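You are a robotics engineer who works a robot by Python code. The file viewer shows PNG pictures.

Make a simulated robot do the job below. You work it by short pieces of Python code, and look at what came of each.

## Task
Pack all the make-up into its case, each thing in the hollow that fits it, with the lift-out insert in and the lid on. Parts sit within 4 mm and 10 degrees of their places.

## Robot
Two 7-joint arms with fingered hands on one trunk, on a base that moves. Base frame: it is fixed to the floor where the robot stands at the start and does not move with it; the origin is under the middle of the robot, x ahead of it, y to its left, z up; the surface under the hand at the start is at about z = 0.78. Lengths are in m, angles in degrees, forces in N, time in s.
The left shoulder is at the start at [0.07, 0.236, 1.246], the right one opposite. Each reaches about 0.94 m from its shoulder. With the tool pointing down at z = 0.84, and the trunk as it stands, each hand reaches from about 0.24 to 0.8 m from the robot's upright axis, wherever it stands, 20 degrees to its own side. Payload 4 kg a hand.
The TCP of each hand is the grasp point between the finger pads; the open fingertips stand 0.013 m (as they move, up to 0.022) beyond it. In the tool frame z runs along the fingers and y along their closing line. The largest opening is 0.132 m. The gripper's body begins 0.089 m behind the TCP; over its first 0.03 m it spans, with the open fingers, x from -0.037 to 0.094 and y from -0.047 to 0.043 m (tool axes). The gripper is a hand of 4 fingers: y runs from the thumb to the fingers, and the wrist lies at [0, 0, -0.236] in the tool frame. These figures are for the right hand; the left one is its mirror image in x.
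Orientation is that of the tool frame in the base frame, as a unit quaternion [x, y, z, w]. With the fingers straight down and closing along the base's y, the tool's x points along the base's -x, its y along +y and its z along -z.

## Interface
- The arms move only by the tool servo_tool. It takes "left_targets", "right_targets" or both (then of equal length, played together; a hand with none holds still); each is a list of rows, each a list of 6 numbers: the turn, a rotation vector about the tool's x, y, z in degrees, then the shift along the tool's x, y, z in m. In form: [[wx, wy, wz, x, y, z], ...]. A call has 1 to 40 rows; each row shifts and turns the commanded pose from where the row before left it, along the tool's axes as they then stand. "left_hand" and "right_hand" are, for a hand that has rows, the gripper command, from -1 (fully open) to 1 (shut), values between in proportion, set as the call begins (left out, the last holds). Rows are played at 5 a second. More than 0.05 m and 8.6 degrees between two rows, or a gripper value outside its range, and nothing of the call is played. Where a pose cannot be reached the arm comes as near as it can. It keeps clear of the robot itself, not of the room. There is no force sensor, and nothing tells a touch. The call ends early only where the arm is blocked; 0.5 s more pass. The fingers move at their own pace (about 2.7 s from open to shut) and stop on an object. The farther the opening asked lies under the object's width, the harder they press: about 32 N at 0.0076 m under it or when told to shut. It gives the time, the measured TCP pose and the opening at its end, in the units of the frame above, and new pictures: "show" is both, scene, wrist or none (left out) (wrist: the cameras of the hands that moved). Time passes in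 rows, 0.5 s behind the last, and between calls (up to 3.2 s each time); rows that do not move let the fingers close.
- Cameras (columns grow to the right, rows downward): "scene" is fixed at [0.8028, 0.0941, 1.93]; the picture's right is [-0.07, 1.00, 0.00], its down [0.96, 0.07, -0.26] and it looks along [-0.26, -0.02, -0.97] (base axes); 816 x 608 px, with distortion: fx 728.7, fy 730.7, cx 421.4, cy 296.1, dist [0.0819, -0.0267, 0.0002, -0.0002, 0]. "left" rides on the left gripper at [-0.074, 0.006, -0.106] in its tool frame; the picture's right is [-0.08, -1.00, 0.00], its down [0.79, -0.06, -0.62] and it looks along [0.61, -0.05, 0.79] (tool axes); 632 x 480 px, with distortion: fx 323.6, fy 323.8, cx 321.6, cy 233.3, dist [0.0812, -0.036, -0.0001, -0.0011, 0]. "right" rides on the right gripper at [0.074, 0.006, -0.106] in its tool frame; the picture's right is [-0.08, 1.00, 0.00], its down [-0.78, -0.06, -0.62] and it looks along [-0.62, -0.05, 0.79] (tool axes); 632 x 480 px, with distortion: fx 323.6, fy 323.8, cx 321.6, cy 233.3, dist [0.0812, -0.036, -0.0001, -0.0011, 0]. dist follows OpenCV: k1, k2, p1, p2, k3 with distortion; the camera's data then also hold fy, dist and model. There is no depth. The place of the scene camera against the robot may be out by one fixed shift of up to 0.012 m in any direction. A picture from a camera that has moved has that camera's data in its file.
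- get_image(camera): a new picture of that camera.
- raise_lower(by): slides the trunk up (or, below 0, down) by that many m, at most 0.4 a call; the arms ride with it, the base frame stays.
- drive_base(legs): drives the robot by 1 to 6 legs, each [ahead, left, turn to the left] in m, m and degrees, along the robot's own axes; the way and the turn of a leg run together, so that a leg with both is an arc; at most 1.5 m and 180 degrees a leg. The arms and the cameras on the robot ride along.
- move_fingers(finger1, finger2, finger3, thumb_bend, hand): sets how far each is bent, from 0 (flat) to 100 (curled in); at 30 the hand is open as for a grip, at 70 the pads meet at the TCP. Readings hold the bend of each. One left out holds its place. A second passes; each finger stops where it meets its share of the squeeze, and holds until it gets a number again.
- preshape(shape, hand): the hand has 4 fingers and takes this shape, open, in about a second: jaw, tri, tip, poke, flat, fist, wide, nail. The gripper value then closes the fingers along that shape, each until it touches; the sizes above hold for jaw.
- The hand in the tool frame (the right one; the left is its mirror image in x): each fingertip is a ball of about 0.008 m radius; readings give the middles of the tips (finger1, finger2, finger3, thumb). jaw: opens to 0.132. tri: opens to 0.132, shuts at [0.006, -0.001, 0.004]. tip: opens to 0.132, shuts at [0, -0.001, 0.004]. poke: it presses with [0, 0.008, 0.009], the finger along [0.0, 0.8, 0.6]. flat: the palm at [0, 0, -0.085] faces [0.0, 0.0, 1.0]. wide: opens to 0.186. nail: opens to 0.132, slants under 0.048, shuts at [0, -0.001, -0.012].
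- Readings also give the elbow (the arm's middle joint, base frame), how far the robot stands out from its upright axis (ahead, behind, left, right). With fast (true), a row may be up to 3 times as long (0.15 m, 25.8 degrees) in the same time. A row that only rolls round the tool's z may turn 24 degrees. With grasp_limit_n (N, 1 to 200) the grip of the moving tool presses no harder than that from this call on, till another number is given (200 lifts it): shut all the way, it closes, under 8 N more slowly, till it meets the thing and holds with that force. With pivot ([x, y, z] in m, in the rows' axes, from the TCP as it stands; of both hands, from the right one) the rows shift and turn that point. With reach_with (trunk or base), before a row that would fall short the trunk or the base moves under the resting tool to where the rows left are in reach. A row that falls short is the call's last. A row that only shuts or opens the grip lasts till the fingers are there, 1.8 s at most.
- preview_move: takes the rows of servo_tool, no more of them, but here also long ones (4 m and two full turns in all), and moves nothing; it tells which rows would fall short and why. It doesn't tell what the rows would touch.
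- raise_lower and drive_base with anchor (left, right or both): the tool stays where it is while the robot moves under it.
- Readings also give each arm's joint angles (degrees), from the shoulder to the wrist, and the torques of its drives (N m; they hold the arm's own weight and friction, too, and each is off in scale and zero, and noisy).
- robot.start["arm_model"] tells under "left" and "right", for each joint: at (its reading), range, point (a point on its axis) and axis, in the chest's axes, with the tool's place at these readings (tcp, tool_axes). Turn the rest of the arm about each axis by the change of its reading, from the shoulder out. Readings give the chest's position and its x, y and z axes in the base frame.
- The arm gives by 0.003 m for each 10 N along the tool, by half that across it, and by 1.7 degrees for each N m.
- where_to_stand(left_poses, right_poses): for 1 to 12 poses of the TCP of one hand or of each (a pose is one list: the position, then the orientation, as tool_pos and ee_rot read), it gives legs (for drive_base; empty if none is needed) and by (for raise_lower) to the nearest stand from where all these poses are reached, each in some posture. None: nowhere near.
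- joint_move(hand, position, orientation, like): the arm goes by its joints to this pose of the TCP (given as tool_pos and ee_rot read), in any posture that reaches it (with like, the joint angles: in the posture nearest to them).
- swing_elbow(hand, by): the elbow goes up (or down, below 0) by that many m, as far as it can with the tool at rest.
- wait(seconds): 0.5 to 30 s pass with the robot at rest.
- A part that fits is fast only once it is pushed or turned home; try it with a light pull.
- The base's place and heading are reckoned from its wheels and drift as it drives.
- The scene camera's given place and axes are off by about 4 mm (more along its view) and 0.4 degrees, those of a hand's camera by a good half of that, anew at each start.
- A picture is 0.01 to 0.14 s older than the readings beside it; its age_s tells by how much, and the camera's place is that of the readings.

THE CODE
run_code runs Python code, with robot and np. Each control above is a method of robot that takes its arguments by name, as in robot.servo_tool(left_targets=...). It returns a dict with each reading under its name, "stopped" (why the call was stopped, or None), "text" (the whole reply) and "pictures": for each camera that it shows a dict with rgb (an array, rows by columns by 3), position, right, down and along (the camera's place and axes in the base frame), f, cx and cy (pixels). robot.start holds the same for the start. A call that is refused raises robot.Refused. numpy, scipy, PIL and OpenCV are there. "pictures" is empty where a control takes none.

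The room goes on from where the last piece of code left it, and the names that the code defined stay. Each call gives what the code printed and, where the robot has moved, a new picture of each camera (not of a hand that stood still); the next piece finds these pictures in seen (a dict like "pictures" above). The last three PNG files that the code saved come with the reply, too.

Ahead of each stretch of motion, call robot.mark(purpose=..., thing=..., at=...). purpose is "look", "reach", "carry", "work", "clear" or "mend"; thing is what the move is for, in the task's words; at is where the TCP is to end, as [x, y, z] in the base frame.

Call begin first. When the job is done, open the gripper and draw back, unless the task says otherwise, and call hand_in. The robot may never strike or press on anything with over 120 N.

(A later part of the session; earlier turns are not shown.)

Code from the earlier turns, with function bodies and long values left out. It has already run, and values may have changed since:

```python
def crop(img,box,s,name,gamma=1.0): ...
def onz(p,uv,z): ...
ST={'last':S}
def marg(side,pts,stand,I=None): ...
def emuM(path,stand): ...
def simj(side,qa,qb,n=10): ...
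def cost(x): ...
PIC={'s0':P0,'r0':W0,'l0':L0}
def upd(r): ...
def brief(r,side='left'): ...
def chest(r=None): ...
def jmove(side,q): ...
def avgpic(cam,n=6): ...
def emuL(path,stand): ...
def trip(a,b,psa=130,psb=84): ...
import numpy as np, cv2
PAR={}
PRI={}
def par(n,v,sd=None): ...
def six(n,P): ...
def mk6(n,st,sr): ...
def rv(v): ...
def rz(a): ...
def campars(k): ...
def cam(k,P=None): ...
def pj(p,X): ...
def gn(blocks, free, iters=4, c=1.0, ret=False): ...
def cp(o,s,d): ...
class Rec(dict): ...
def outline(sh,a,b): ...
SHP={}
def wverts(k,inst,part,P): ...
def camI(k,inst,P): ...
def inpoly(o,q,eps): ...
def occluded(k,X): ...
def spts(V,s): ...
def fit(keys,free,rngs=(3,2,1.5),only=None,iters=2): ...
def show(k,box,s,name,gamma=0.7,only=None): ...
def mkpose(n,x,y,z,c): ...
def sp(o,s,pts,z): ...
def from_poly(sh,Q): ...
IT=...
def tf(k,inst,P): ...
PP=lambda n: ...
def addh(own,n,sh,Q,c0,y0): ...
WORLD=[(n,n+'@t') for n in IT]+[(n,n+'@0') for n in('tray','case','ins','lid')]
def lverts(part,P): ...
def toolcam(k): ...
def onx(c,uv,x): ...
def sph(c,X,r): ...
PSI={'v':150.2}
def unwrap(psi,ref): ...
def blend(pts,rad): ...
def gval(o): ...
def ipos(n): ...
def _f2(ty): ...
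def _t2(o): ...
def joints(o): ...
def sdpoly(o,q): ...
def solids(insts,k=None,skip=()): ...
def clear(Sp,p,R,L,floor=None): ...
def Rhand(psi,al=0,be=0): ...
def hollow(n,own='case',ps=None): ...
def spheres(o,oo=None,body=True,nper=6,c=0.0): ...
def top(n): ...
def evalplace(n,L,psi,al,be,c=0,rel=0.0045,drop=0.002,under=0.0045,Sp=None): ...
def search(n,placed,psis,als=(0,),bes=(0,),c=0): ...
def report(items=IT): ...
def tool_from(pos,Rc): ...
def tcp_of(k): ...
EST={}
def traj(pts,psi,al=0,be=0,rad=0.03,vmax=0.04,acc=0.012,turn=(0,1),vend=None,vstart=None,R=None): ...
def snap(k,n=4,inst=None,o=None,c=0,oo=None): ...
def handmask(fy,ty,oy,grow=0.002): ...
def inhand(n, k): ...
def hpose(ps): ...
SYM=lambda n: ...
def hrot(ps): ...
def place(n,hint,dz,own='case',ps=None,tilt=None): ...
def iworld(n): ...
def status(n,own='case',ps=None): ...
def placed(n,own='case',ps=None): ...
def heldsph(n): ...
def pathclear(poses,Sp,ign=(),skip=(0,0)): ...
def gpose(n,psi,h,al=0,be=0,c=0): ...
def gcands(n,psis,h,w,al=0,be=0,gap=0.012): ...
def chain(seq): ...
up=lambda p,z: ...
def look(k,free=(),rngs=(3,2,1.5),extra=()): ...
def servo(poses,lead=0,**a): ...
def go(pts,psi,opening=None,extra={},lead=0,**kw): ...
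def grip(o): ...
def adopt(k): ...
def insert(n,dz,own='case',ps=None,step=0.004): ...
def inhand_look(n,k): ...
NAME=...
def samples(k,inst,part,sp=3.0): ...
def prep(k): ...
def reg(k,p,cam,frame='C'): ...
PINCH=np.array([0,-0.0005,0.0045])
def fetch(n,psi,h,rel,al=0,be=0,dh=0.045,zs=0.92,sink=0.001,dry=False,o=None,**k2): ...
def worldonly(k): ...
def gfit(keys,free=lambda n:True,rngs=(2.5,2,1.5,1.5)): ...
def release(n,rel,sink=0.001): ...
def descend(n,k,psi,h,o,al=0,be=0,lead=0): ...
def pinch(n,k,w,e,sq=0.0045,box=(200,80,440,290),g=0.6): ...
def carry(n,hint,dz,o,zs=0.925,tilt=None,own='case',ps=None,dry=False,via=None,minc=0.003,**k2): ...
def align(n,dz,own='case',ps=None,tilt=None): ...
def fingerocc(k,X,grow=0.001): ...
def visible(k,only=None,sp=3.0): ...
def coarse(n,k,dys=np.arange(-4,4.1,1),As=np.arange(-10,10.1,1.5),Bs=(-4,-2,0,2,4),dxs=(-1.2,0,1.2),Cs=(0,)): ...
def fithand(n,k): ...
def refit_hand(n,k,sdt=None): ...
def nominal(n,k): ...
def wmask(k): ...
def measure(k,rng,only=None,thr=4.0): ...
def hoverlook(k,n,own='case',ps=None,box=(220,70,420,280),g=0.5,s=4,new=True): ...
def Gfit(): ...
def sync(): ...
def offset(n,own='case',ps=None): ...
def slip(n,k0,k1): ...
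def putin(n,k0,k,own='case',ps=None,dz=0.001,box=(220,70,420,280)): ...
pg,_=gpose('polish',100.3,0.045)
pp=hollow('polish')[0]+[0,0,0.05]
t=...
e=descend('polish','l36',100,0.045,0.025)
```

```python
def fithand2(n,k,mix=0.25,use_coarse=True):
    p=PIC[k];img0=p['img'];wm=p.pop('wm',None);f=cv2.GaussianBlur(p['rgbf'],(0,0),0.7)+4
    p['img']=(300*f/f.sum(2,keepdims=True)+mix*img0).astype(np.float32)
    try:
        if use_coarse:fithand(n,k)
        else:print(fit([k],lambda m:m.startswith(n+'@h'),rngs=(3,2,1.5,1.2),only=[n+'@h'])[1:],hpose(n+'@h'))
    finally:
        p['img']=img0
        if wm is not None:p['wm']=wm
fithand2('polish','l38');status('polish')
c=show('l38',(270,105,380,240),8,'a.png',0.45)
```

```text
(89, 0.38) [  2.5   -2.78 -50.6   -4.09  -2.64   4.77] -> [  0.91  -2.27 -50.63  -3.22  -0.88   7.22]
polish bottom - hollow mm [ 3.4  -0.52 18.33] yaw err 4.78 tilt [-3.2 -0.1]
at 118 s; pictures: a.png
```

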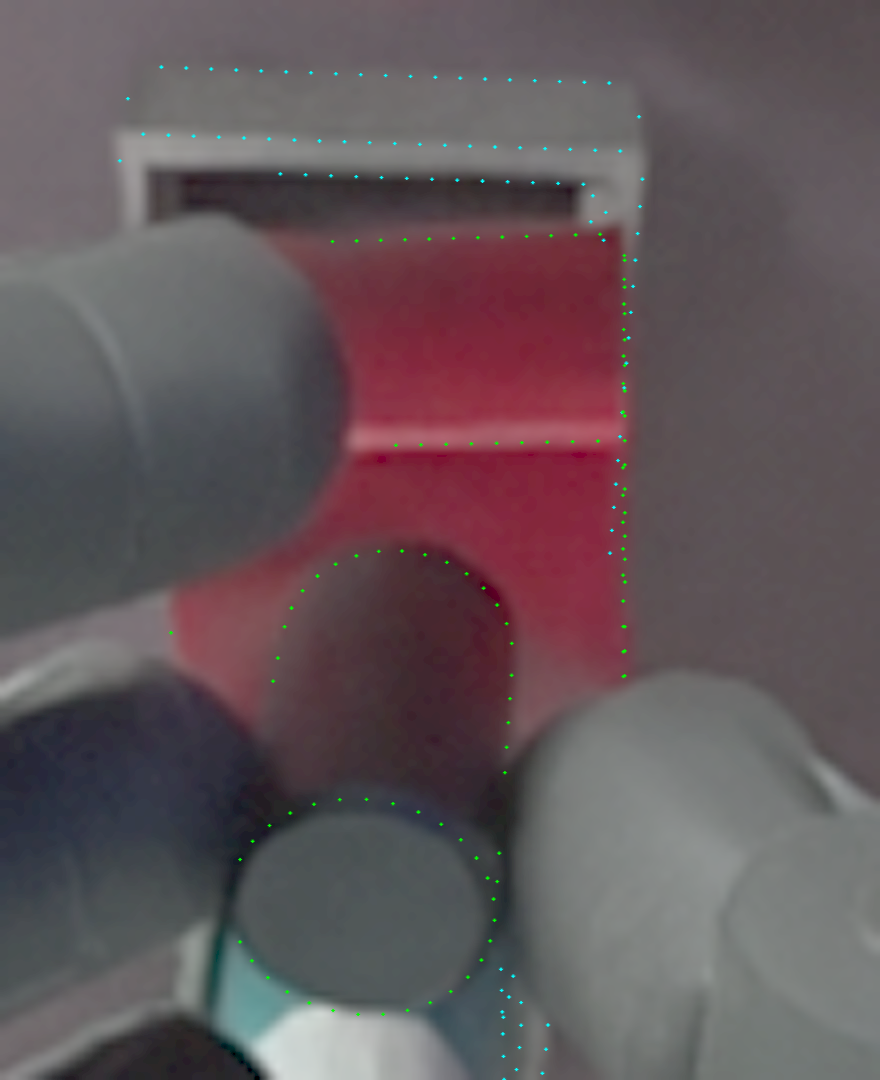

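```python
CHROMA=dict(polish=0.25,tri=0.25,hexp=0.25,found=0.5,black=None,hair=0.5,eye=0.5,orange=0.4,gloss=0.25,masc=0.25,bindi=0.25,powder=0.6,oval=0.8)
def hoverlook(k,n,own='case',ps=None,box=(250,90,400,260),g=0.45,s=5,new=True,coarse_=True):
    if new:snap(k)
    q=fit([k],lambda m:m.startswith(k+'.'),rngs=(4,3,2,1.5),only=worldonly(k));print(k,q[1:],end=' ');adopt(k)
    if CHROMA.get(n):fithand2(n,k,CHROMA[n],coarse_)
    else:
        wmask(k)
        if coarse_:fithand(n,k)
        else:print(fit([k],lambda m:m.startswith(n+'@h'),rngs=(3,2,1.5,1.2),only=[n+'@h'])[1:],hpose(n+'@h'))
    status(n,own,ps);show(k,box,s,'a.png',g)
PRI['polish@h.c']=(7.2,4)
r=align('polish',0.0155)
hoverlook('l39','polish',coarse_=False)
if np.hypot(*offset('polish')[:2])<0.0013:putin('polish','l39','l40')
```

```text
rows 4 err mm [-1.1 -0.3 -2.1] deg [-0.03 -0.06 -0.16] open 0.0091 q [77, 15, -114, 91, -62, -10, -4] t 118.9
l39 (1217, 0.44) vision-est [-1.  -0.1 -0.9] [-0.08 -0.21 -0.09] | vision-cmd [-1.7  1.3 -0.5] [-0.37 -0.19 -0.24] | corr [-0.6 -2.   0.4 -0.1 -0.   0.1]
(96, 0.4) [  1.97  -2.61 -50.57  -4.27  -2.35   5.86]
polish bottom - hollow mm [-0.19  0.78 14.66] yaw err -1.47 tilt [-1.6 -1.1]
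rows 6 err mm [-1.7 -0.4  0.9] deg [ 0.16  0.06 -0.08] open 0.0087 q [75, 14, -115, 89, -61, -11, -4] t 120.6
l40 (1090, 0.45) vision-est [-0.9  0.8  0.4] [0.07 0.06 0.01] | vision-cmd [-2.6  2.  -0.1] [-0.3  -0.13 -0.23] | corr [ 0.7 -0.3  1.2 -0.  -0.1  0.1]
polish bottom - hollow mm [-0.99  0.86  1.37] yaw err 0.0 tilt [-1.5 -1.2]
slip px [0. 0.] ncc 0.86
at 121 s; pictures: scene, left, a.png, b.png
```

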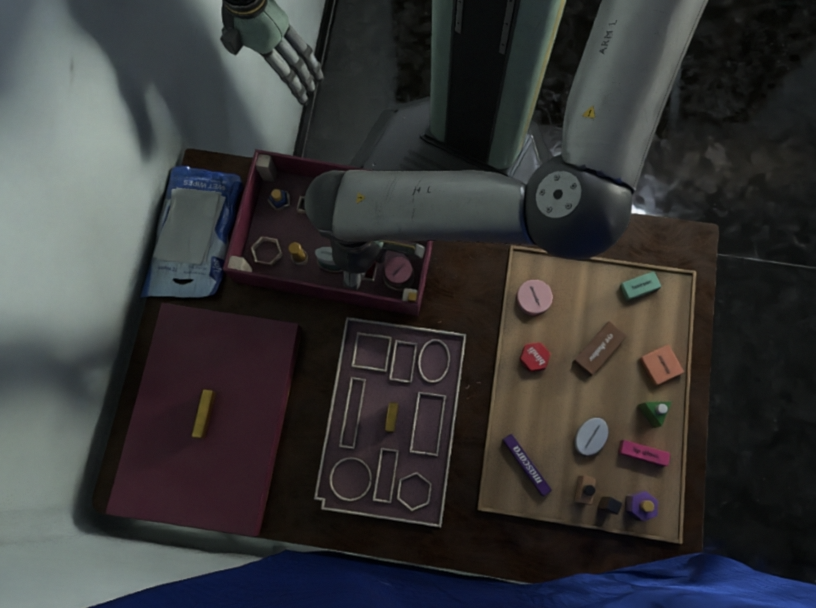

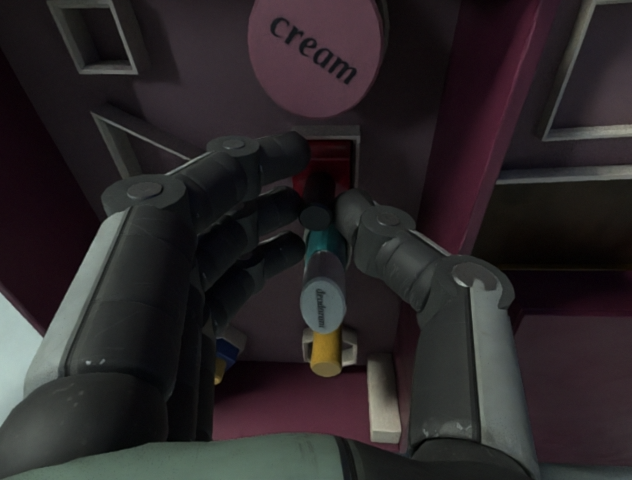

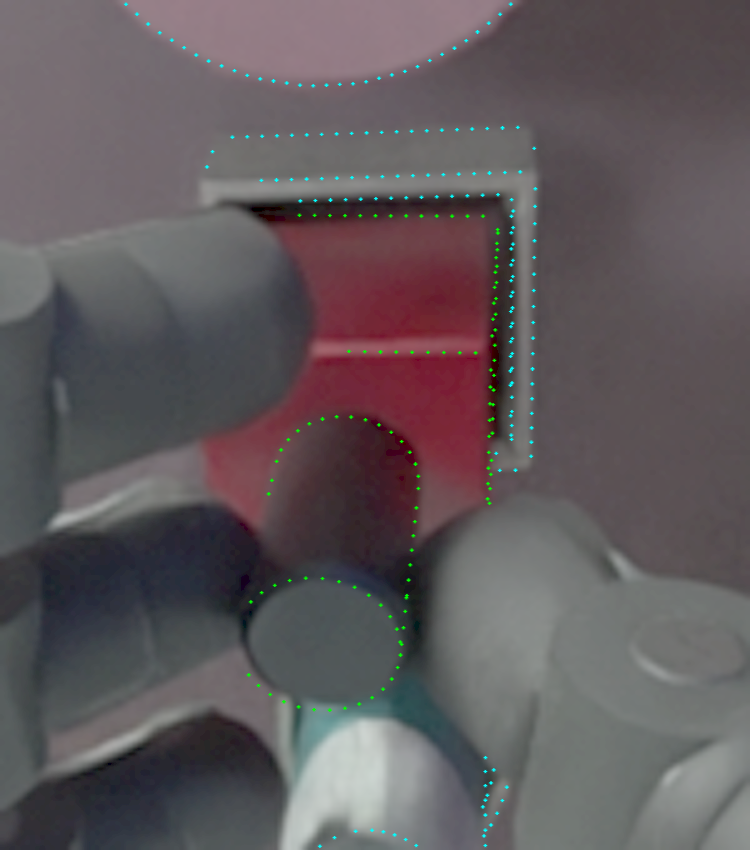

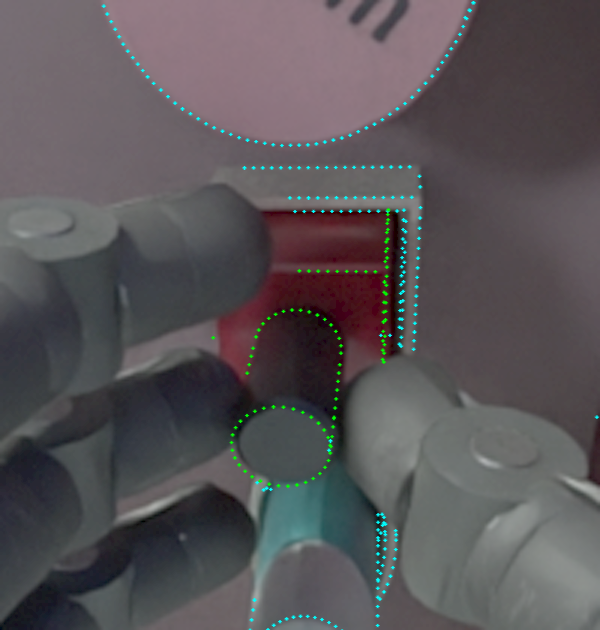

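```python
def nextitem(prev,relo,sink,n,psi,h,k,psp,own='case',ps=None,zs=0.945,frees=(),dh=0.04):
    pg,_=gpose(n,psi,h);pp=hollow(n,own,ps)[0]+[0,0,h+0.0045]
    t=chain([(up(EST['p'],0.92),PSI['v'],0,0),(up(pg,0.905),psi,0,0),(pg,psi,0,0),(up(pg,zs),psi,0,0),(up(pp,zs),psp,0,0),(pp,psp,0,0)])
    assert t.startswith('every'),t
    if prev:placed(prev,own,ps);release(prev,relo,sink)
    sync();fetch(n,psi,h,relo,dh=dh,vend=(0.008,0.006))
    old=six(n+'@t',dict(PAR,**{n+'@t.a':0,n+'@t.b':0}))
    look(k,[n+'@t.']+list(frees),rngs=(4,3,2,1.5));print(ipos(n).round(4),round(PAR[n+'@t.c'],1),'was',old[[0,1,5]].round(4));show(k,(140,10,520,280),2,'a.png',0.6)
nextitem('polish',0.021,0.001,'hexp',53,0.048,'l41',80)
```

```text
rows 4 err mm [0.5 0.  0.6] deg [ 0.11  0.16 -0.08] open 0.0212 q [75, 14, -115, 89, -61, -11, -4] t 121.9
[0.0183, 0.0174, 0.0178, -0.0199]
('3 4 20 41 46 40 39 46 50 50 50 50 50 50 50 50 45 37 31 27', (np.float64(0.002545825397129862), 'polish/cap:1'))
rows 20 err mm [0.7 0.3 0. ] deg [ 0.36  0.05 -0.02] open 0.0222 q [79, 47, -124, 42, -54, 24, -97] t 127.0
l41 (957, 0.35) vision-est [ 1.1 -1.   0.7] [ 0.25 -0.05 -0.01] | vision-cmd [ 0.6 -0.9 -0.1] [ 0.05 -0.15 -0.24] | corr [ 0.3 -0.2 -0.7 -0.   0.  -0. ]
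[0.8016 0.4037 0.7885] -6.1 was [ 0.801   0.4036 -4.3454]
at 127 s; pictures: scene, left, a.png
```

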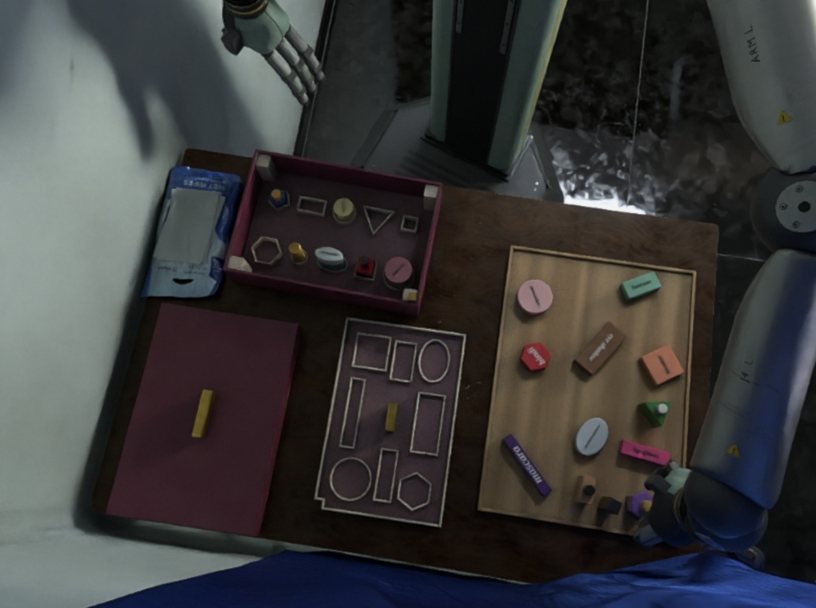

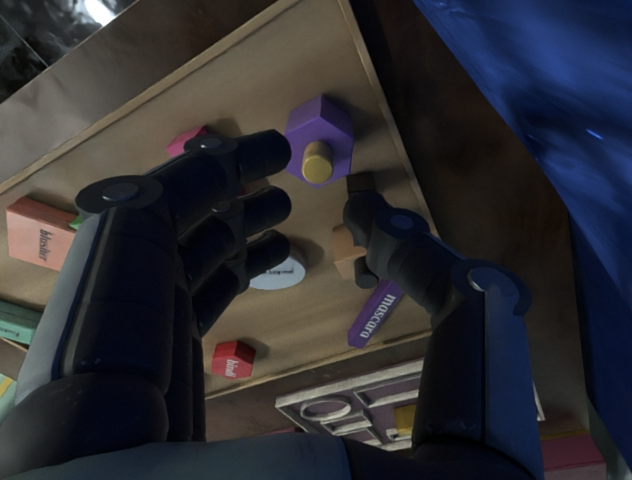

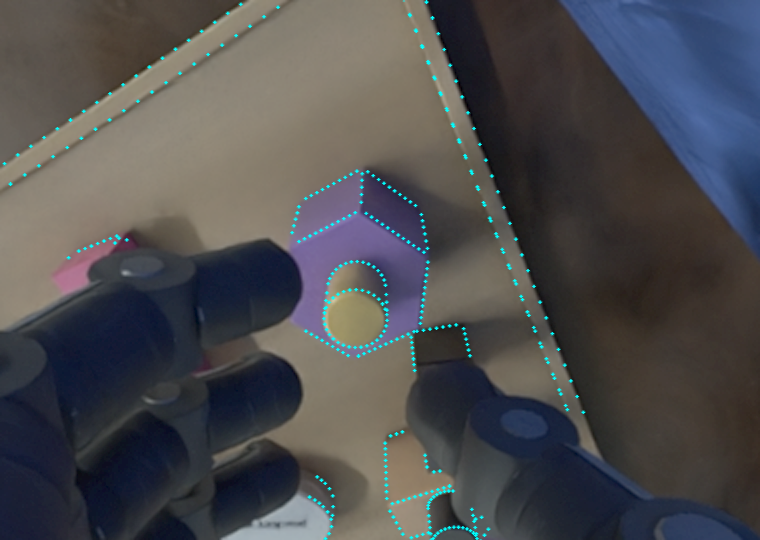

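```python
for z in(0.7835,0.9,1.0):
    print(z,'scene',onz(cam('s1'),[(300,551),(440,568),(545,583),(620,575),(670,560),(710,548),(816,590)],z)[:,:2].round(3).tolist())
print('l41',cam('l41')['position'].round(3),onz(cam('l41'),[(413,0),(490,95),(575,205),(590,320),(605,430)],0.7835)[:,:2].round(3).tolist())
print('l4',cam('l4')['position'].round(3),onz(cam('l4'),[(565,292),(632,222)],0.7835)[:,:2].round(3).tolist())
print('l3',onz(cam('l3'),[(272,370),(450,333),(580,297),(632,278)],0.7835)[:,:2].round(3).tolist())
print('l2',onz(cam('l2'),[(180,387),(310,391),(390,375),(410,362)],0.7835)[:,:2].round(3).tolist())
g=robot.get_image(camera='scene')['pictures']['scene'];crop(g['rgb'],(560,440,816,608),4,'a.png',0.5);crop(PIC['r1']['rgb'],(0,0,632,480),1.5,'b.png',0.55)
```

```text
0.7835 scene [[0.899, -0.091], [0.909, 0.116], [0.919, 0.27], [0.9, 0.378], [0.874, 0.451], [0.853, 0.509], [0.897, 0.654]]
0.9 scene [[0.889, -0.073], [0.898, 0.113], [0.907, 0.251], [0.89, 0.348], [0.866, 0.413], [0.847, 0.465], [0.887, 0.596]]
1.0 scene [[0.88, -0.058], [0.889, 0.11], [0.896, 0.235], [0.881, 0.323], [0.86, 0.381], [0.843, 0.428], [0.878, 0.546]]
l41 [0.844 0.464 0.99 ] [[0.876, 0.431], [0.897, 0.364], [0.926, 0.254], [0.917, 0.104], [0.901, -0.167]]
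l4 [0.671 0.308 0.983] [[0.872, 0.081], [0.889, 0.155]]
l3 [[0.887, -0.104], [0.911, 0.218], [0.898, 0.402], [0.884, 0.463]]
l2 [[0.905, 0.093], [0.927, 0.344], [0.867, 0.496], [0.823, 0.527]]
at 127 s; pictures: a.png, b.png
```

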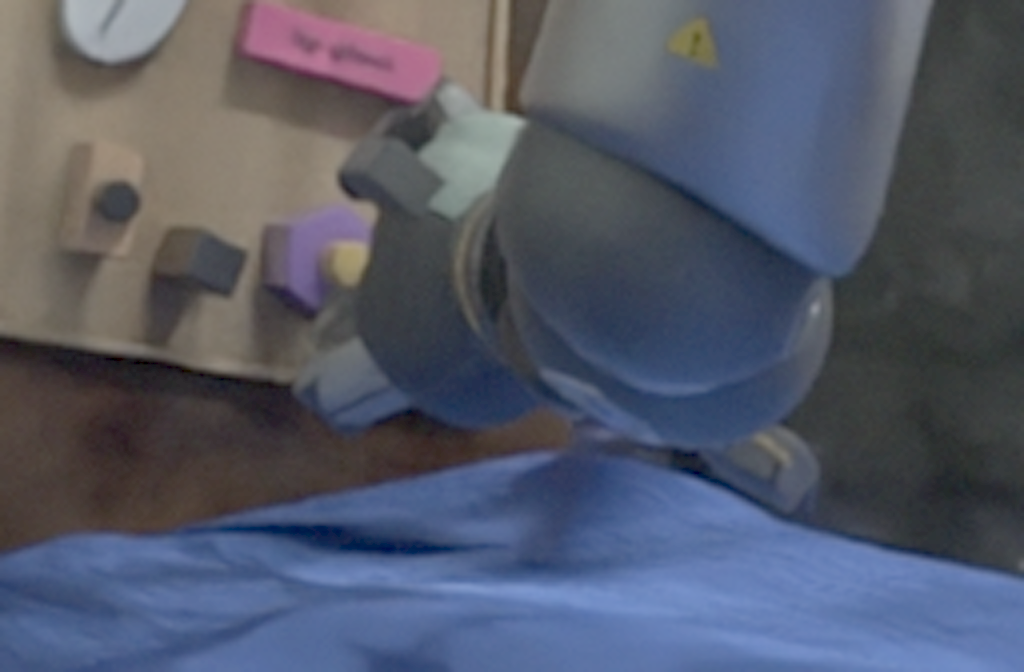

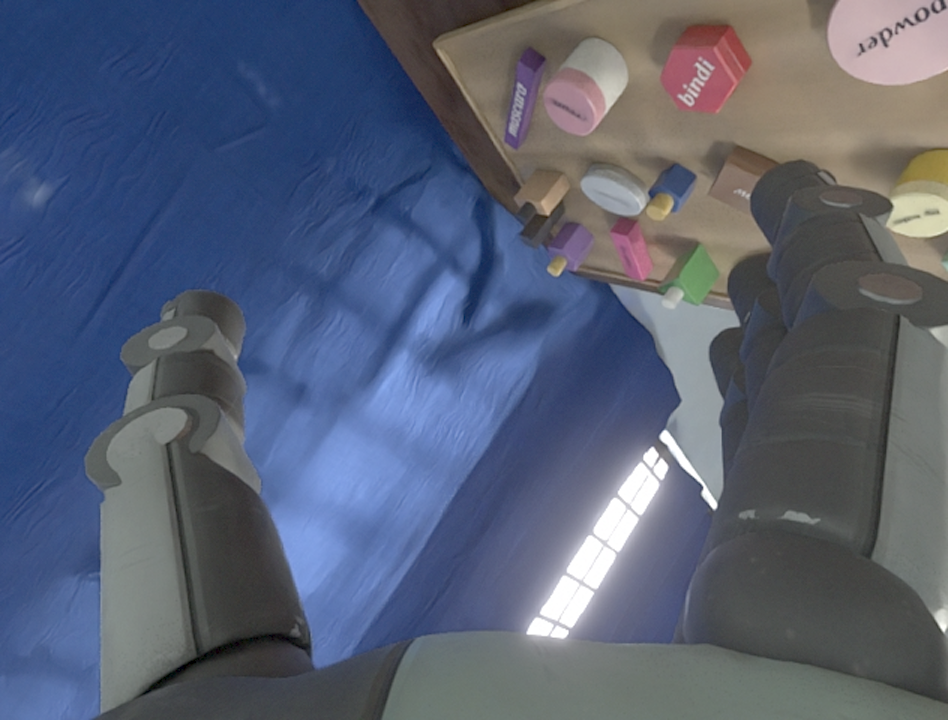

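```python
print(ST['last']['left_joint torques'])
gcands('hexp',[100,103,106],0.048,0.0156,gap=0.011)
L=solids([i for i in WORLD if i[1].endswith('@c')]+[('case','case@0')])
print([(p_,evalplace('hexp',L,p_,0,0,rel=0.007,drop=0.001,under=0.006)) for p_ in(69,72,75,78)])
pg,Rg=gpose('hexp',105,0.048)
kw=dict(rad=0.008,acc=0.007,vend=(0.006,0.005),turn=(0,0.016))
pts=[up(pg,EST['p'][2]-0.012),pg]
print(pathclear(traj(pts,105,**kw)[0],spheres(0.027)))
```

```text
[20.45, 3.41, 5.47, -3.08, -0.13, -0.23, -0.02]
hexp 100 others 9.3 black/body:2 | self 2.6 hexp/body:1 | outer closed 4.9
hexp 103 others 7.7 black/body:2 | self 2.7 hexp/body:1 | outer closed 5.1
hexp 106 others 6.1 black/body:2 | self 2.7 hexp/body:1 | outer closed 5.2
[(69, (np.float64(0.0022991642193046676), 'case/post:3')), (72, (np.float64(0.0034760339837575423), 'case/post:3')), (75, (np.float64(0.004743977322929659), 'case/post:3')), (78, (np.float64(0.006077786180612612), 'case/post:3'))]
('28 27 26 24 23 21 20 18 17 15 10 5 5 3', (np.float64(0.0027675688287693984), 'hexp/body:1'))
at 127 s; pictures: none, as the robot has not moved
```

```python
def descend(n,k,psi,h,o,al=0,be=0,lead=0,**k2):
    pg,Rg=gpose(n,psi,h,al,be)
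    r=go([up(pg,EST['p'][2]-0.012),pg],psi,al=al,be=be,rad=0.008,opening=o,acc=0.007,lead=lead,vend=(0.006,0.005),**k2)
    look(k,[n+'@t.']);e=EST['R'].T@(ipos(n)+[0,0,h]-EST['p'])-PINCH
    print('pinch off mm',(e*1000).round(1),np.array(r['left_fingertips'])[:,1].round(4).tolist());return e
def refit_hand(n,k,sdt=None):
    ps=inhand(n,k);PRI[ps+'.z']=(PAR[ps+'.z'],0.0004)
    if IT[n][0]!='c':PRI[ps+'.c']=(PAR[ps+'.c'],5)
    fithand2(n,k,CHROMA[n]) if CHROMA.get(n) else fithand(n,k)
e=descend('hexp','l42',105,0.0482,0.027,turn=(0,0.016))
if np.abs(e).max()<0.003:pinch('hexp','l43',0.0156,e,sq=0.004,box=(230,90,410,270))
```

```text
rows 14 err mm [-0.2  2.4 -0.6] deg [-0.23 -0.11 -0.05] open 0.0276 q [68, 39, -113, 21, -57, 25, -56] t 130.0
l42 (587, 0.36) vision-est [0.4 1.4 0.8] [-0.21 -0.14 -0.01] | vision-cmd [1.2 0.5 0.7] [-0.15 -0.29 -0.25] | corr [ 0.3  0.1  0.2 -0.  -0.   0. ]
pinch off mm [1.5 1.2 0.8] [0.0211, 0.0212, 0.0218, -0.0233]
rows 5 err mm [-0.7 -1.4 -1. ] deg [-0.02  0.02  0.03] open 0.012 q [68, 39, -111, 23, -58, 24, -56] t 131.5
[0.0057, 0.0168, 0.0071, -0.012]
l43 (441, 0.39) vision-est [-0.  -0.8 -0.3] [-0.04 -0.01  0.01] | vision-cmd [ 1.1 -0.3  0.4] [-0.19 -0.3  -0.24] | corr [-0.3  0.5  0.5 -0.  -0.   0. ]
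(75, 0.37) [   1.     -0.65  -53.17    0.08   -0.28 -111.43] -> [   1.94   -1.54  -53.11   -6.36   -2.37 -109.16]
at 131 s; pictures: scene, left, a.png
```

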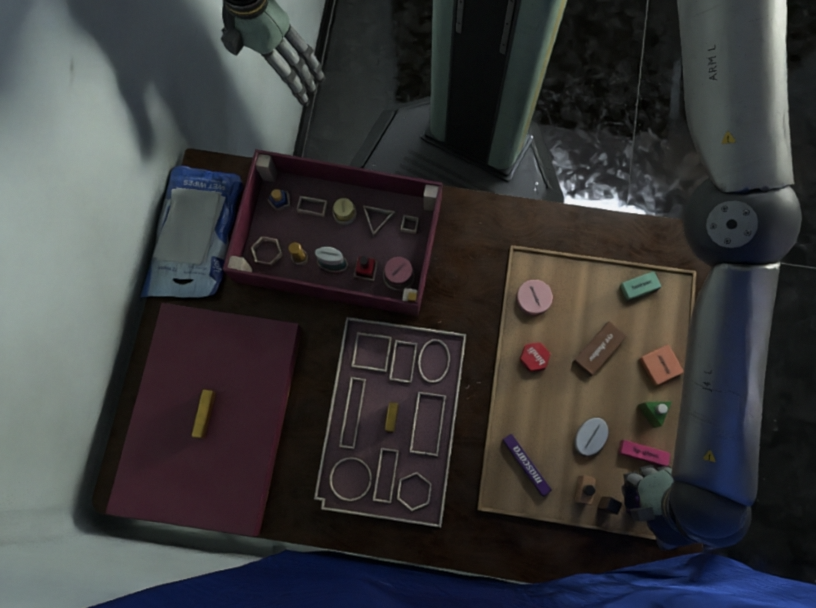

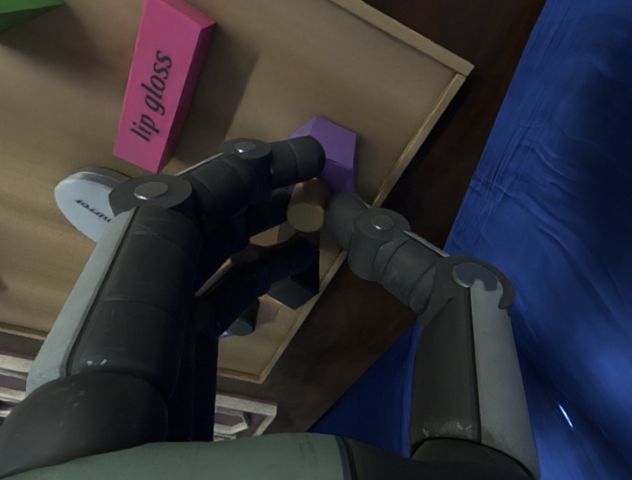

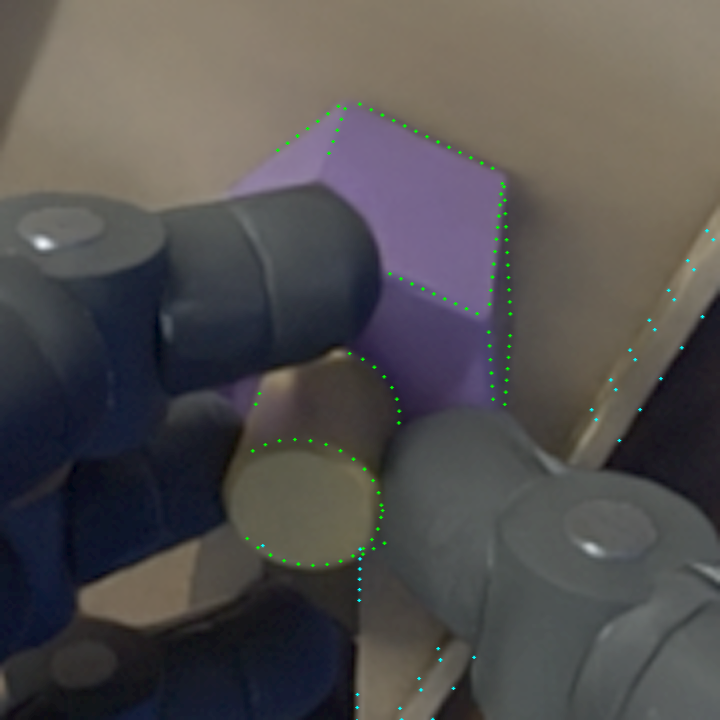

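```python
nominal('hexp','l43');sync()
r=carry('hexp',74,0.02,0.0156,zs=0.945,rad=[(0.045,0.08),(0.06,0.04)]);print(r['left_fingertips'])
hoverlook('l44','hexp')
```

```text
psi 74.2 hand 4 5 17 44 50 50 50 50 50 50 50 50 50 50 50 50 50 50 50 50 50 50 39 20 13 10 9 black/body:2 | item 18 18 18 17 31 46 48 50 50 50 50 50 50 50 47 40 39 39 39 39 39 35 15 15 15 11 8 case/Hhexp:9
rows 27 err mm [ 0.1 -0.2  0.4] deg [-0.01  0.21 -0.03] open 0.0115 q [74, -13, -112, 56, -66, -4, -9] t 137.9
[[-0.0224, 0.0087, 0.0049], [0.0, 0.015, 0.0063], [0.0227, 0.0121, 0.0046], [0.0003, -0.016, 0.0035]]
l44 (864, 0.41) vision-est [ 0.2 -0.1  0.2] [-0.02  0.13  0.09] | vision-cmd [-2.7  1.3  0.8] [-0.2  -0.01 -0.15] | corr [ 0.2 -0.6 -0.  -0.   0.   0. ]
(82, 0.26) [   1.     -0.65  -53.17    0.08   -0.28 -111.43] -> [   2.44   -1.1   -53.06   -1.82   -0.62 -108.47]
hexp bottom - hollow mm [ 0.85  1.16 20.28] yaw err 3.05 tilt [-1.8  0.2]
at 138 s; pictures: scene, left, a.png
```

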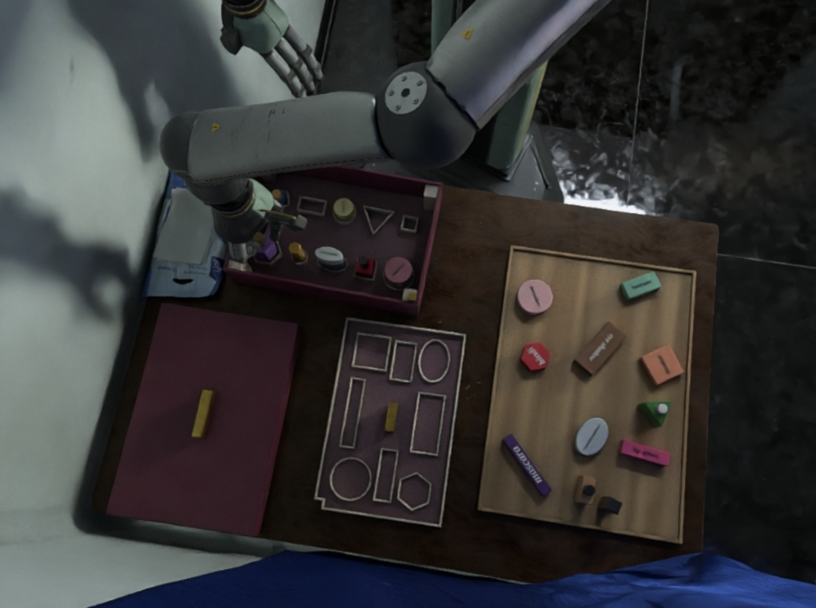

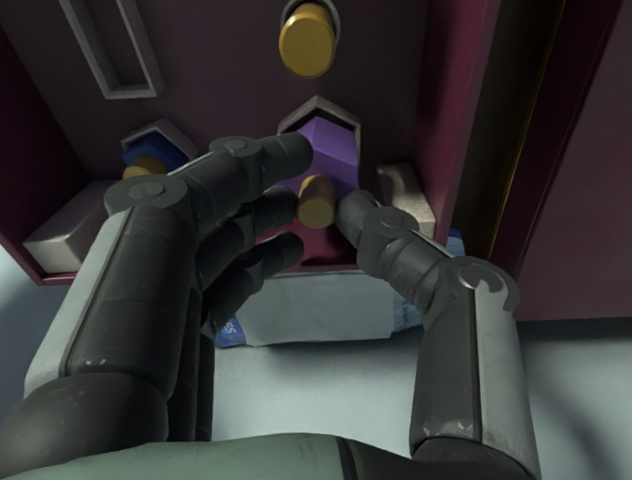

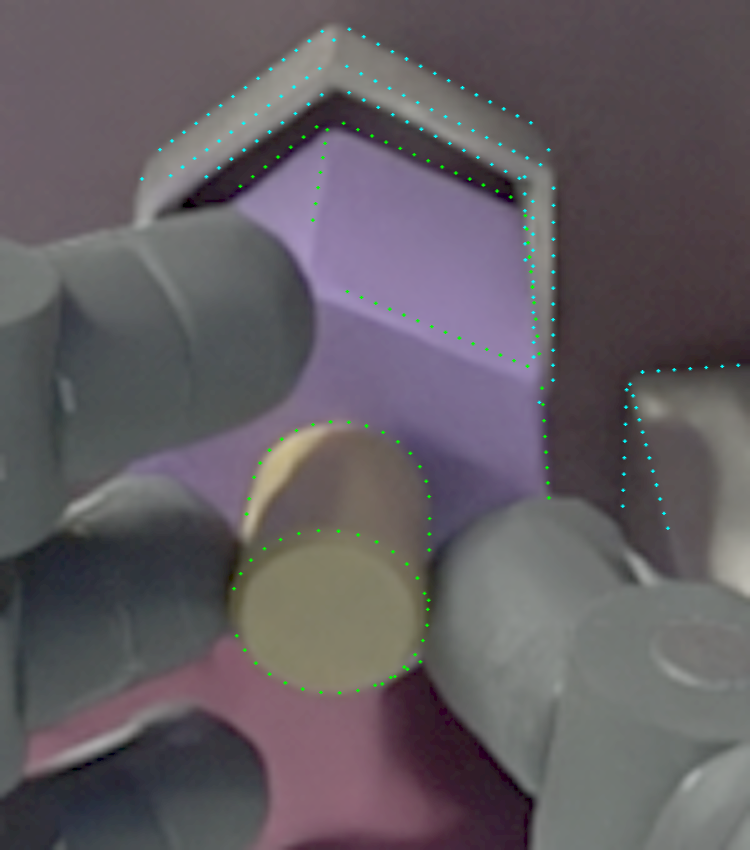

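```python
def hoverlook(k,n,own='case',ps=None,box=(250,90,400,260),g=0.45,s=5,new=True,coarse_=True):
    if new:snap(k)
    q=fit([k],lambda m:m.startswith(k+'.'),rngs=(4,3,2,1.5),only=worldonly(k));print(k,q[1:],end=' ');adopt(k)
    h=n+'@h'
    if coarse_:
        if CHROMA.get(n):fithand2(n,k,CHROMA[n])
        else:wmask(k);fithand(n,k)
    wmask(k);print(fit([k],lambda m:m.startswith(h),rngs=(2.5,2,1.5,1.2),only=[h])[1:],hpose(h))
    if IT[n][0]!='c':PRI[h+'.c']=(PAR[h+'.c'],3)
    status(n,own,ps);show(k,box,s,'a.png',g)
hoverlook('l44','hexp',new=False,coarse_=False)
r=align('hexp',0.0155)
hoverlook('l45','hexp',coarse_=False)
print(clear(spheres(0.022),EST['p']-[0,0,0.015],EST['R'],solids([('case','case@0')])))
if np.hypot(*offset('hexp')[:2])<0.0013:putin('hexp','l45','l46')
```

```text
l44 (867, 0.42) vision-est [ 0.2 -0.1  0.2] [-0.02  0.13  0.09] | vision-cmd [-2.7  1.3  0.8] [-0.2  -0.01 -0.15] | corr [ 0.2 -0.6 -0.  -0.   0.   0. ]
(83, 0.2) [   1.36   -1.41  -53.29   -2.31    0.34 -108.99]
hexp bottom - hollow mm [ 0.87  0.04 20.06] yaw err 2.54 tilt [-2.   1.3]
rows 3 err mm [0.7 0.1 0.3] deg [0.05 0.11 0.03] open 0.0115 q [73, -15, -113, 51, -67, 1, -14] t 139.0
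l45 (871, 0.5) vision-est [ 0.1  0.2 -0.3] [-0.03  0.01 -0.01] | vision-cmd [-2.5  1.5  0.5] [-0.23  0.   -0.16] | corr [ 0.  -1.4 -0.1  0.  -0.1 -0.1]
(83, 0.17) [   1.14   -1.57  -53.33   -2.49    0.7  -108.78]
hexp bottom - hollow mm [ 0.22 -0.1  15.17] yaw err 0.2 tilt [-0.   0.4]
(np.float64(0.0010554274266312107), 'case/post:3')
rows 6 err mm [ 0.1 -0.2 -1.9] deg [ 0.3  -0.01 -0.17] open 0.0116 q [71, -17, -114, 47, -65, 1, -16] t 140.4
l46 (867, 0.51) vision-est [ 0.9  0.2 -0.4] [ 0.19 -0.09 -0.04] | vision-cmd [-1.6  1.6  0.1] [-0.04 -0.09 -0.2 ] | corr [-0.4 -0.   0.5 -0.  -0.  -0.1]
hexp bottom - hollow mm [0.95 0.36 0.59] yaw err -0.04 tilt [-0.1  0.2]
slip px [0.  0.7] ncc 0.92
at 140 s; pictures: scene, left, a.png, b.png
```

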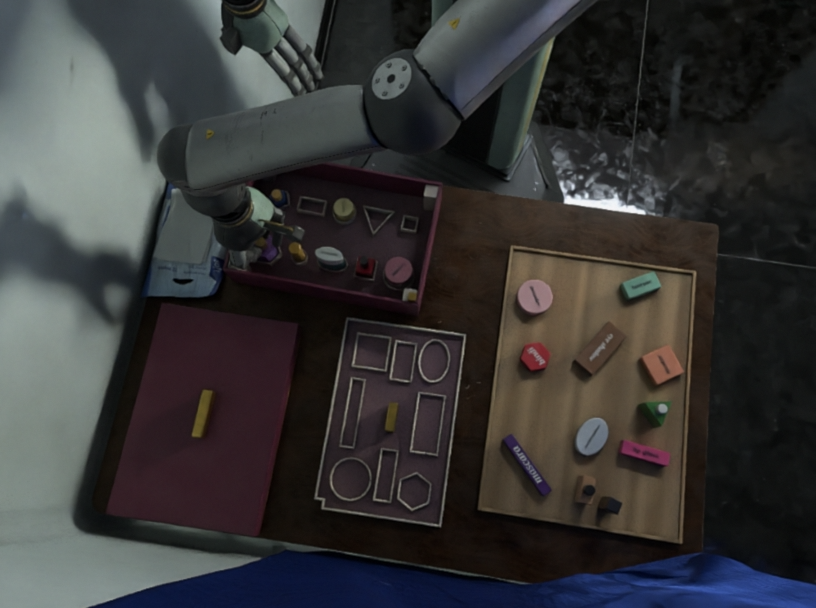

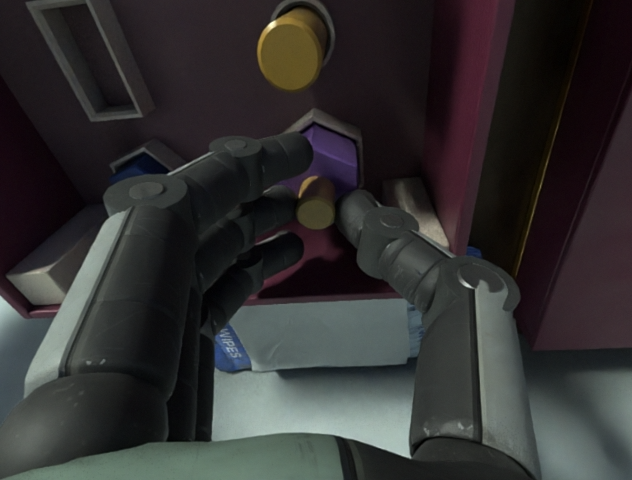

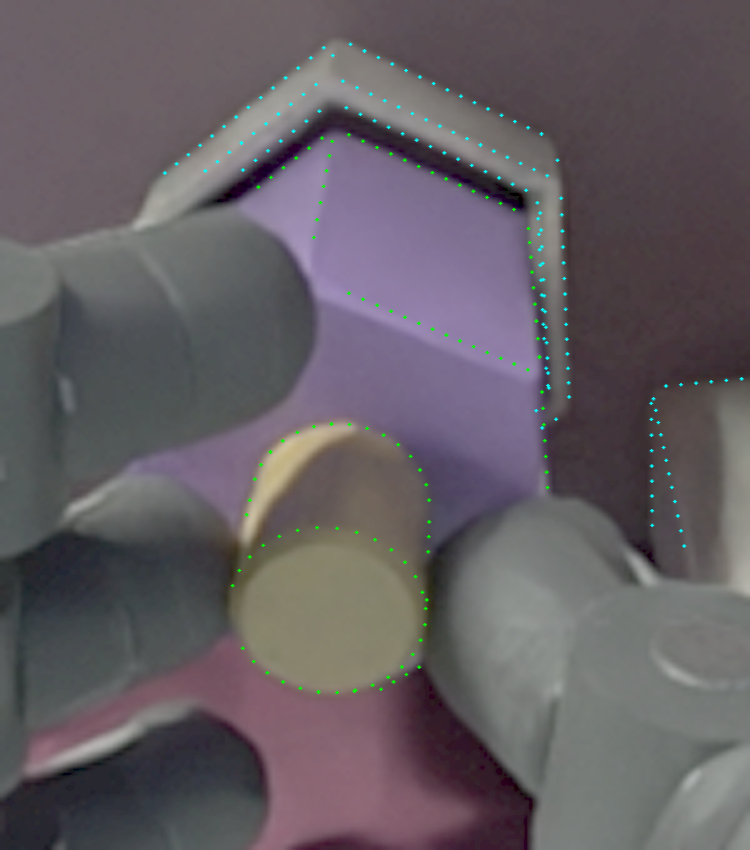

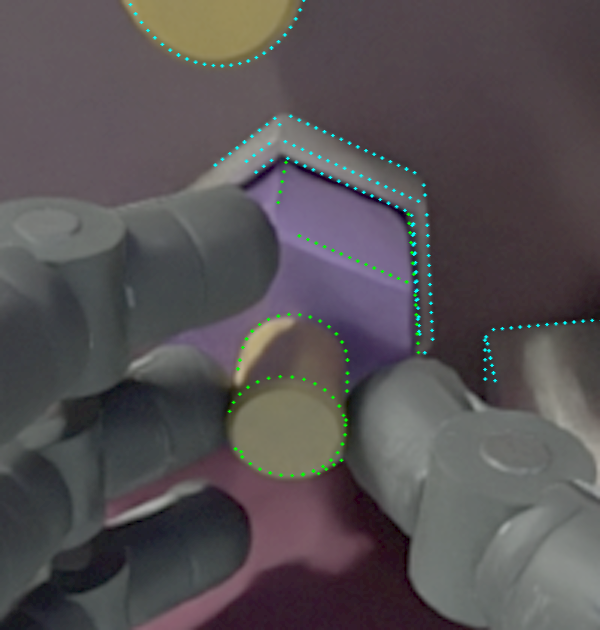

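```python
def release(n,rel,sink=0.001):
    d=np.array(sink) if hasattr(sink,'__len__') else np.array([0,0,-sink])
    robot.mark(purpose='clear',thing=NAME[n],at=(EST['p']+d).round(3).tolist())
    r=servo([(EST['p']+d*f,EST['R']) for f in(0.3,1,1,1)],left_hand=gval(rel));print(np.array(r['left_fingertips'])[:,1].round(4).tolist());return r
gcands('found',[74,80,86],0.0495,0.014,gap=0.011)
L=solids([i for i in WORLD if i[1].endswith('@c')]+[('case','case@0')])
print([(p_,evalplace('found',L,p_,0,0,rel=0.007,drop=0.001,under=0.006)) for p_ in(-14,-8,-2)])
nextitem('hexp',0.021,[-0.0012,0.0006,0.0],'found',80,0.0495,'l47',-8,frees=['black@t.'])
```

```text
found 74 others 11.9 black/body:0 | self 2.3 found/body:1 | outer closed 8.1
found 80 others 14.8 black/body:0 | self 2.3 found/body:1 | outer closed 9.3
found 86 others 15.7 black/body:3 | self 2.3 found/body:1 | outer closed 8.3
[(-14, (np.float64(0.02157913915697894), 'balm/body:1')), (-8, (np.float64(0.02057696213978435), 'case/wall:2')), (-2, (np.float64(0.017076180822146913), 'case/wall:2'))]
rows 4 err mm [-1.7  0.7  0.8] deg [ 0.11  0.07 -0.04] open 0.0214 q [71, -16, -114, 48, -66, 1, -16] t 142.3
[0.0185, 0.0177, 0.0178, -0.0195]
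('2 5 17 42 50 50 50 50 50 50 50 50 50 50 50 50 50 50 45 37 31 27', (np.float64(0.0018685128598385954), 'hexp/cap:3'))
rows 22 err mm [-0.1  1.5  0.4] deg [ 0.26  0.22 -0.3 ] open 0.0214 q [81, 46, -119, 53, -57, 15, -62] t 147.6
l47 (1239, 0.37) vision-est [0.9 1.2 2. ] [ 0.3   0.1  -0.23] | vision-cmd [0.3 1.3 1.7] [ 0.13 -0.03 -0.46] | corr [-0.  -0.7 -0.  -0.1 -0.  -0. ]
[0.7855 0.3219 0.7885] -7.2 was [ 0.7856  0.3215 -9.4584]
at 148 s; pictures: scene, left, a.png
```

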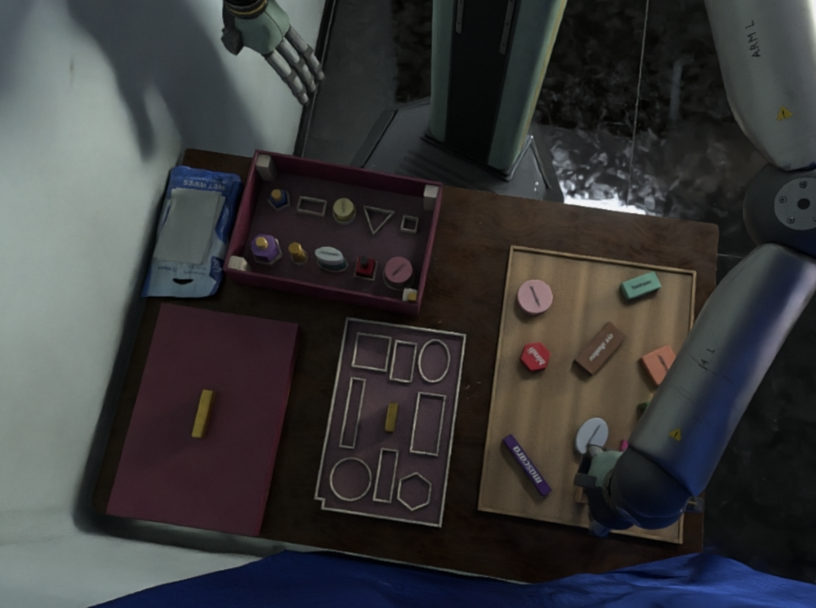

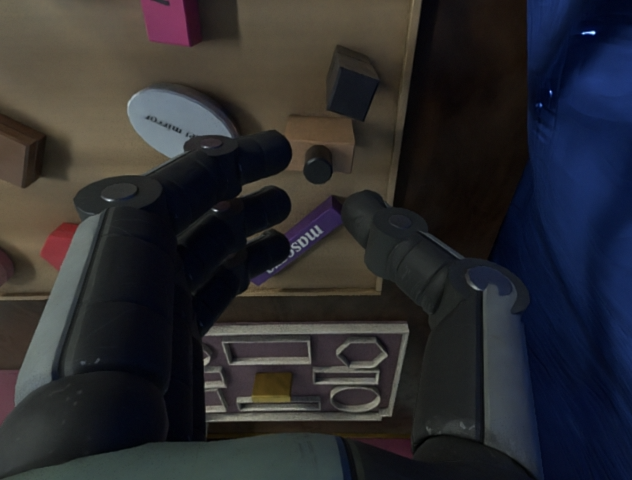

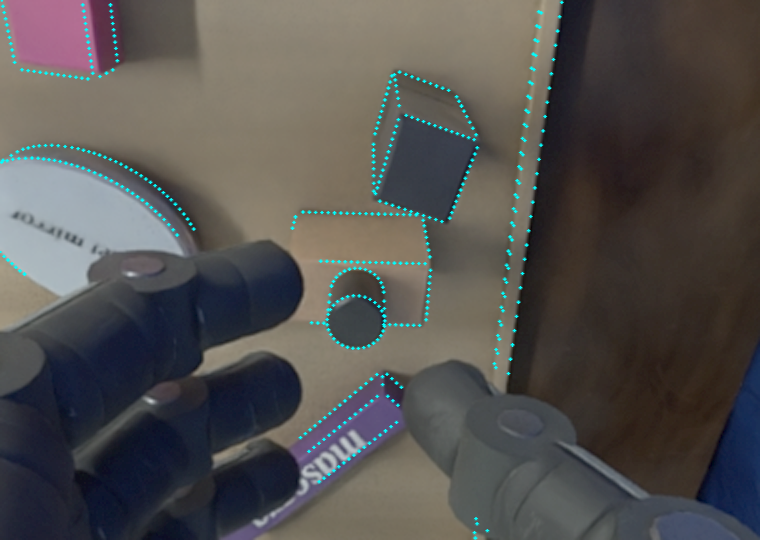

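```python
gfit(['s1','l2','l3','l4','l5','l10','l11','l35','l41','l42','l47'],lambda n:n.startswith(('found:','found@t','black:','black@t','gloss:','gloss@t','masc:','masc@t','oval:','oval@t','tri:','tri@t','orange:','orange@t')),rngs=(3,2,1.5))
for n in('found','black','gloss','masc','oval','tri','orange'):print({k.replace(n,''):round(float(PAR[k]),4) for k in PAR if k.startswith((n+':',n+'@t'))})
h=min(0.0495,top('found')-0.0052);print(h)
e=descend('found','l48',82,h,0.025)
if np.abs(e).max()<0.003:pinch('found','l49',2*PAR['found:rc'],e,sq=0.004,box=(230,90,410,270))
```

```text
{'@t.x': 0.7855, '@t.y': 0.3216, '@t.z': 0.783, '@t.c': -9.3662, ':a1': 0.0192, ':hb': 0.0386, ':b1': 0.0089, ':rc': 0.0073, ':ht': 0.055}
{'@t.x': 0.8042, '@t.y': 0.3558, '@t.z': 0.783, '@t.c': 66.4697, ':a1': 0.0089, ':hb': 0.0555}
{'@t.x': 0.7249, '@t.y': 0.412, '@t.z': 0.783, '@t.c': 78.2816, ':a1': 0.035, ':hb': 0.0191, ':b1': 0.0096}
{'@t.x': 0.7536, '@t.y': 0.2387, '@t.z': 0.783, '@t.c': 38.3489, ':a1': 0.0498, ':hb': 0.0147, ':b1': 0.0064}
{'@t.x': 0.7065, '@t.y': 0.3339, '@t.z': 0.783, '@t.c': -31.9331, ':a1': 0.0308, ':hb': 0.0139, ':b1': 0.0209}
{'@t.x': 0.6626, '@t.y': 0.4273, '@t.z': 0.783, '@t.c': 6.4293, ':a1': 0.0119, ':hb': 0.0383, ':rc': 0.0069, ':ht': 0.0543}
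{'@t.x': 0.5897, '@t.y': 0.4413, '@t.z': 0.783, '@t.c': 28.9971, ':a1': 0.024, ':hb': 0.0147}
0.0495
rows 6 err mm [-0.1 -1.1 -1.5] deg [-0.17 -0.15 -0.03] open 0.025 q [75, 42, -118, 46, -53, 17, -61] t 149.1
l48 (1017, 0.34) vision-est [-0.2 -1.8  0.3] [-0.13 -0.12  0.09] | vision-cmd [ 0.1 -0.4  2. ] [-0.01 -0.15 -0.36] | corr [-0.1  0.5 -0.6 -0.1 -0.   0. ]
pinch off mm [-1.9  0.2  0.3] [0.0196, 0.0206, 0.0203, -0.0224]
rows 5 err mm [-0.6 -0.1 -1.8] deg [-0.04 -0.03 -0.12] open 0.0111 q [75, 42, -118, 46, -53, 16, -61] t 150.6
[0.0067, 0.016, 0.0064, -0.012]
l49 (908, 0.36) vision-est [-0.9 -0.6 -0.4] [0.03 0.   0.05] | vision-cmd [-0.8 -1.   1.6] [ 0.02 -0.15 -0.31] | corr [ 0.3 -0.7 -0.3 -0.1  0.  -0.1]
(68, 0.28) [  0.74  -1.19 -53.87   0.14  -0.09 -91.8 ] -> [  0.12   0.43 -53.78  -3.55  -0.31 -96.12]
at 151 s; pictures: scene, left, a.png
```

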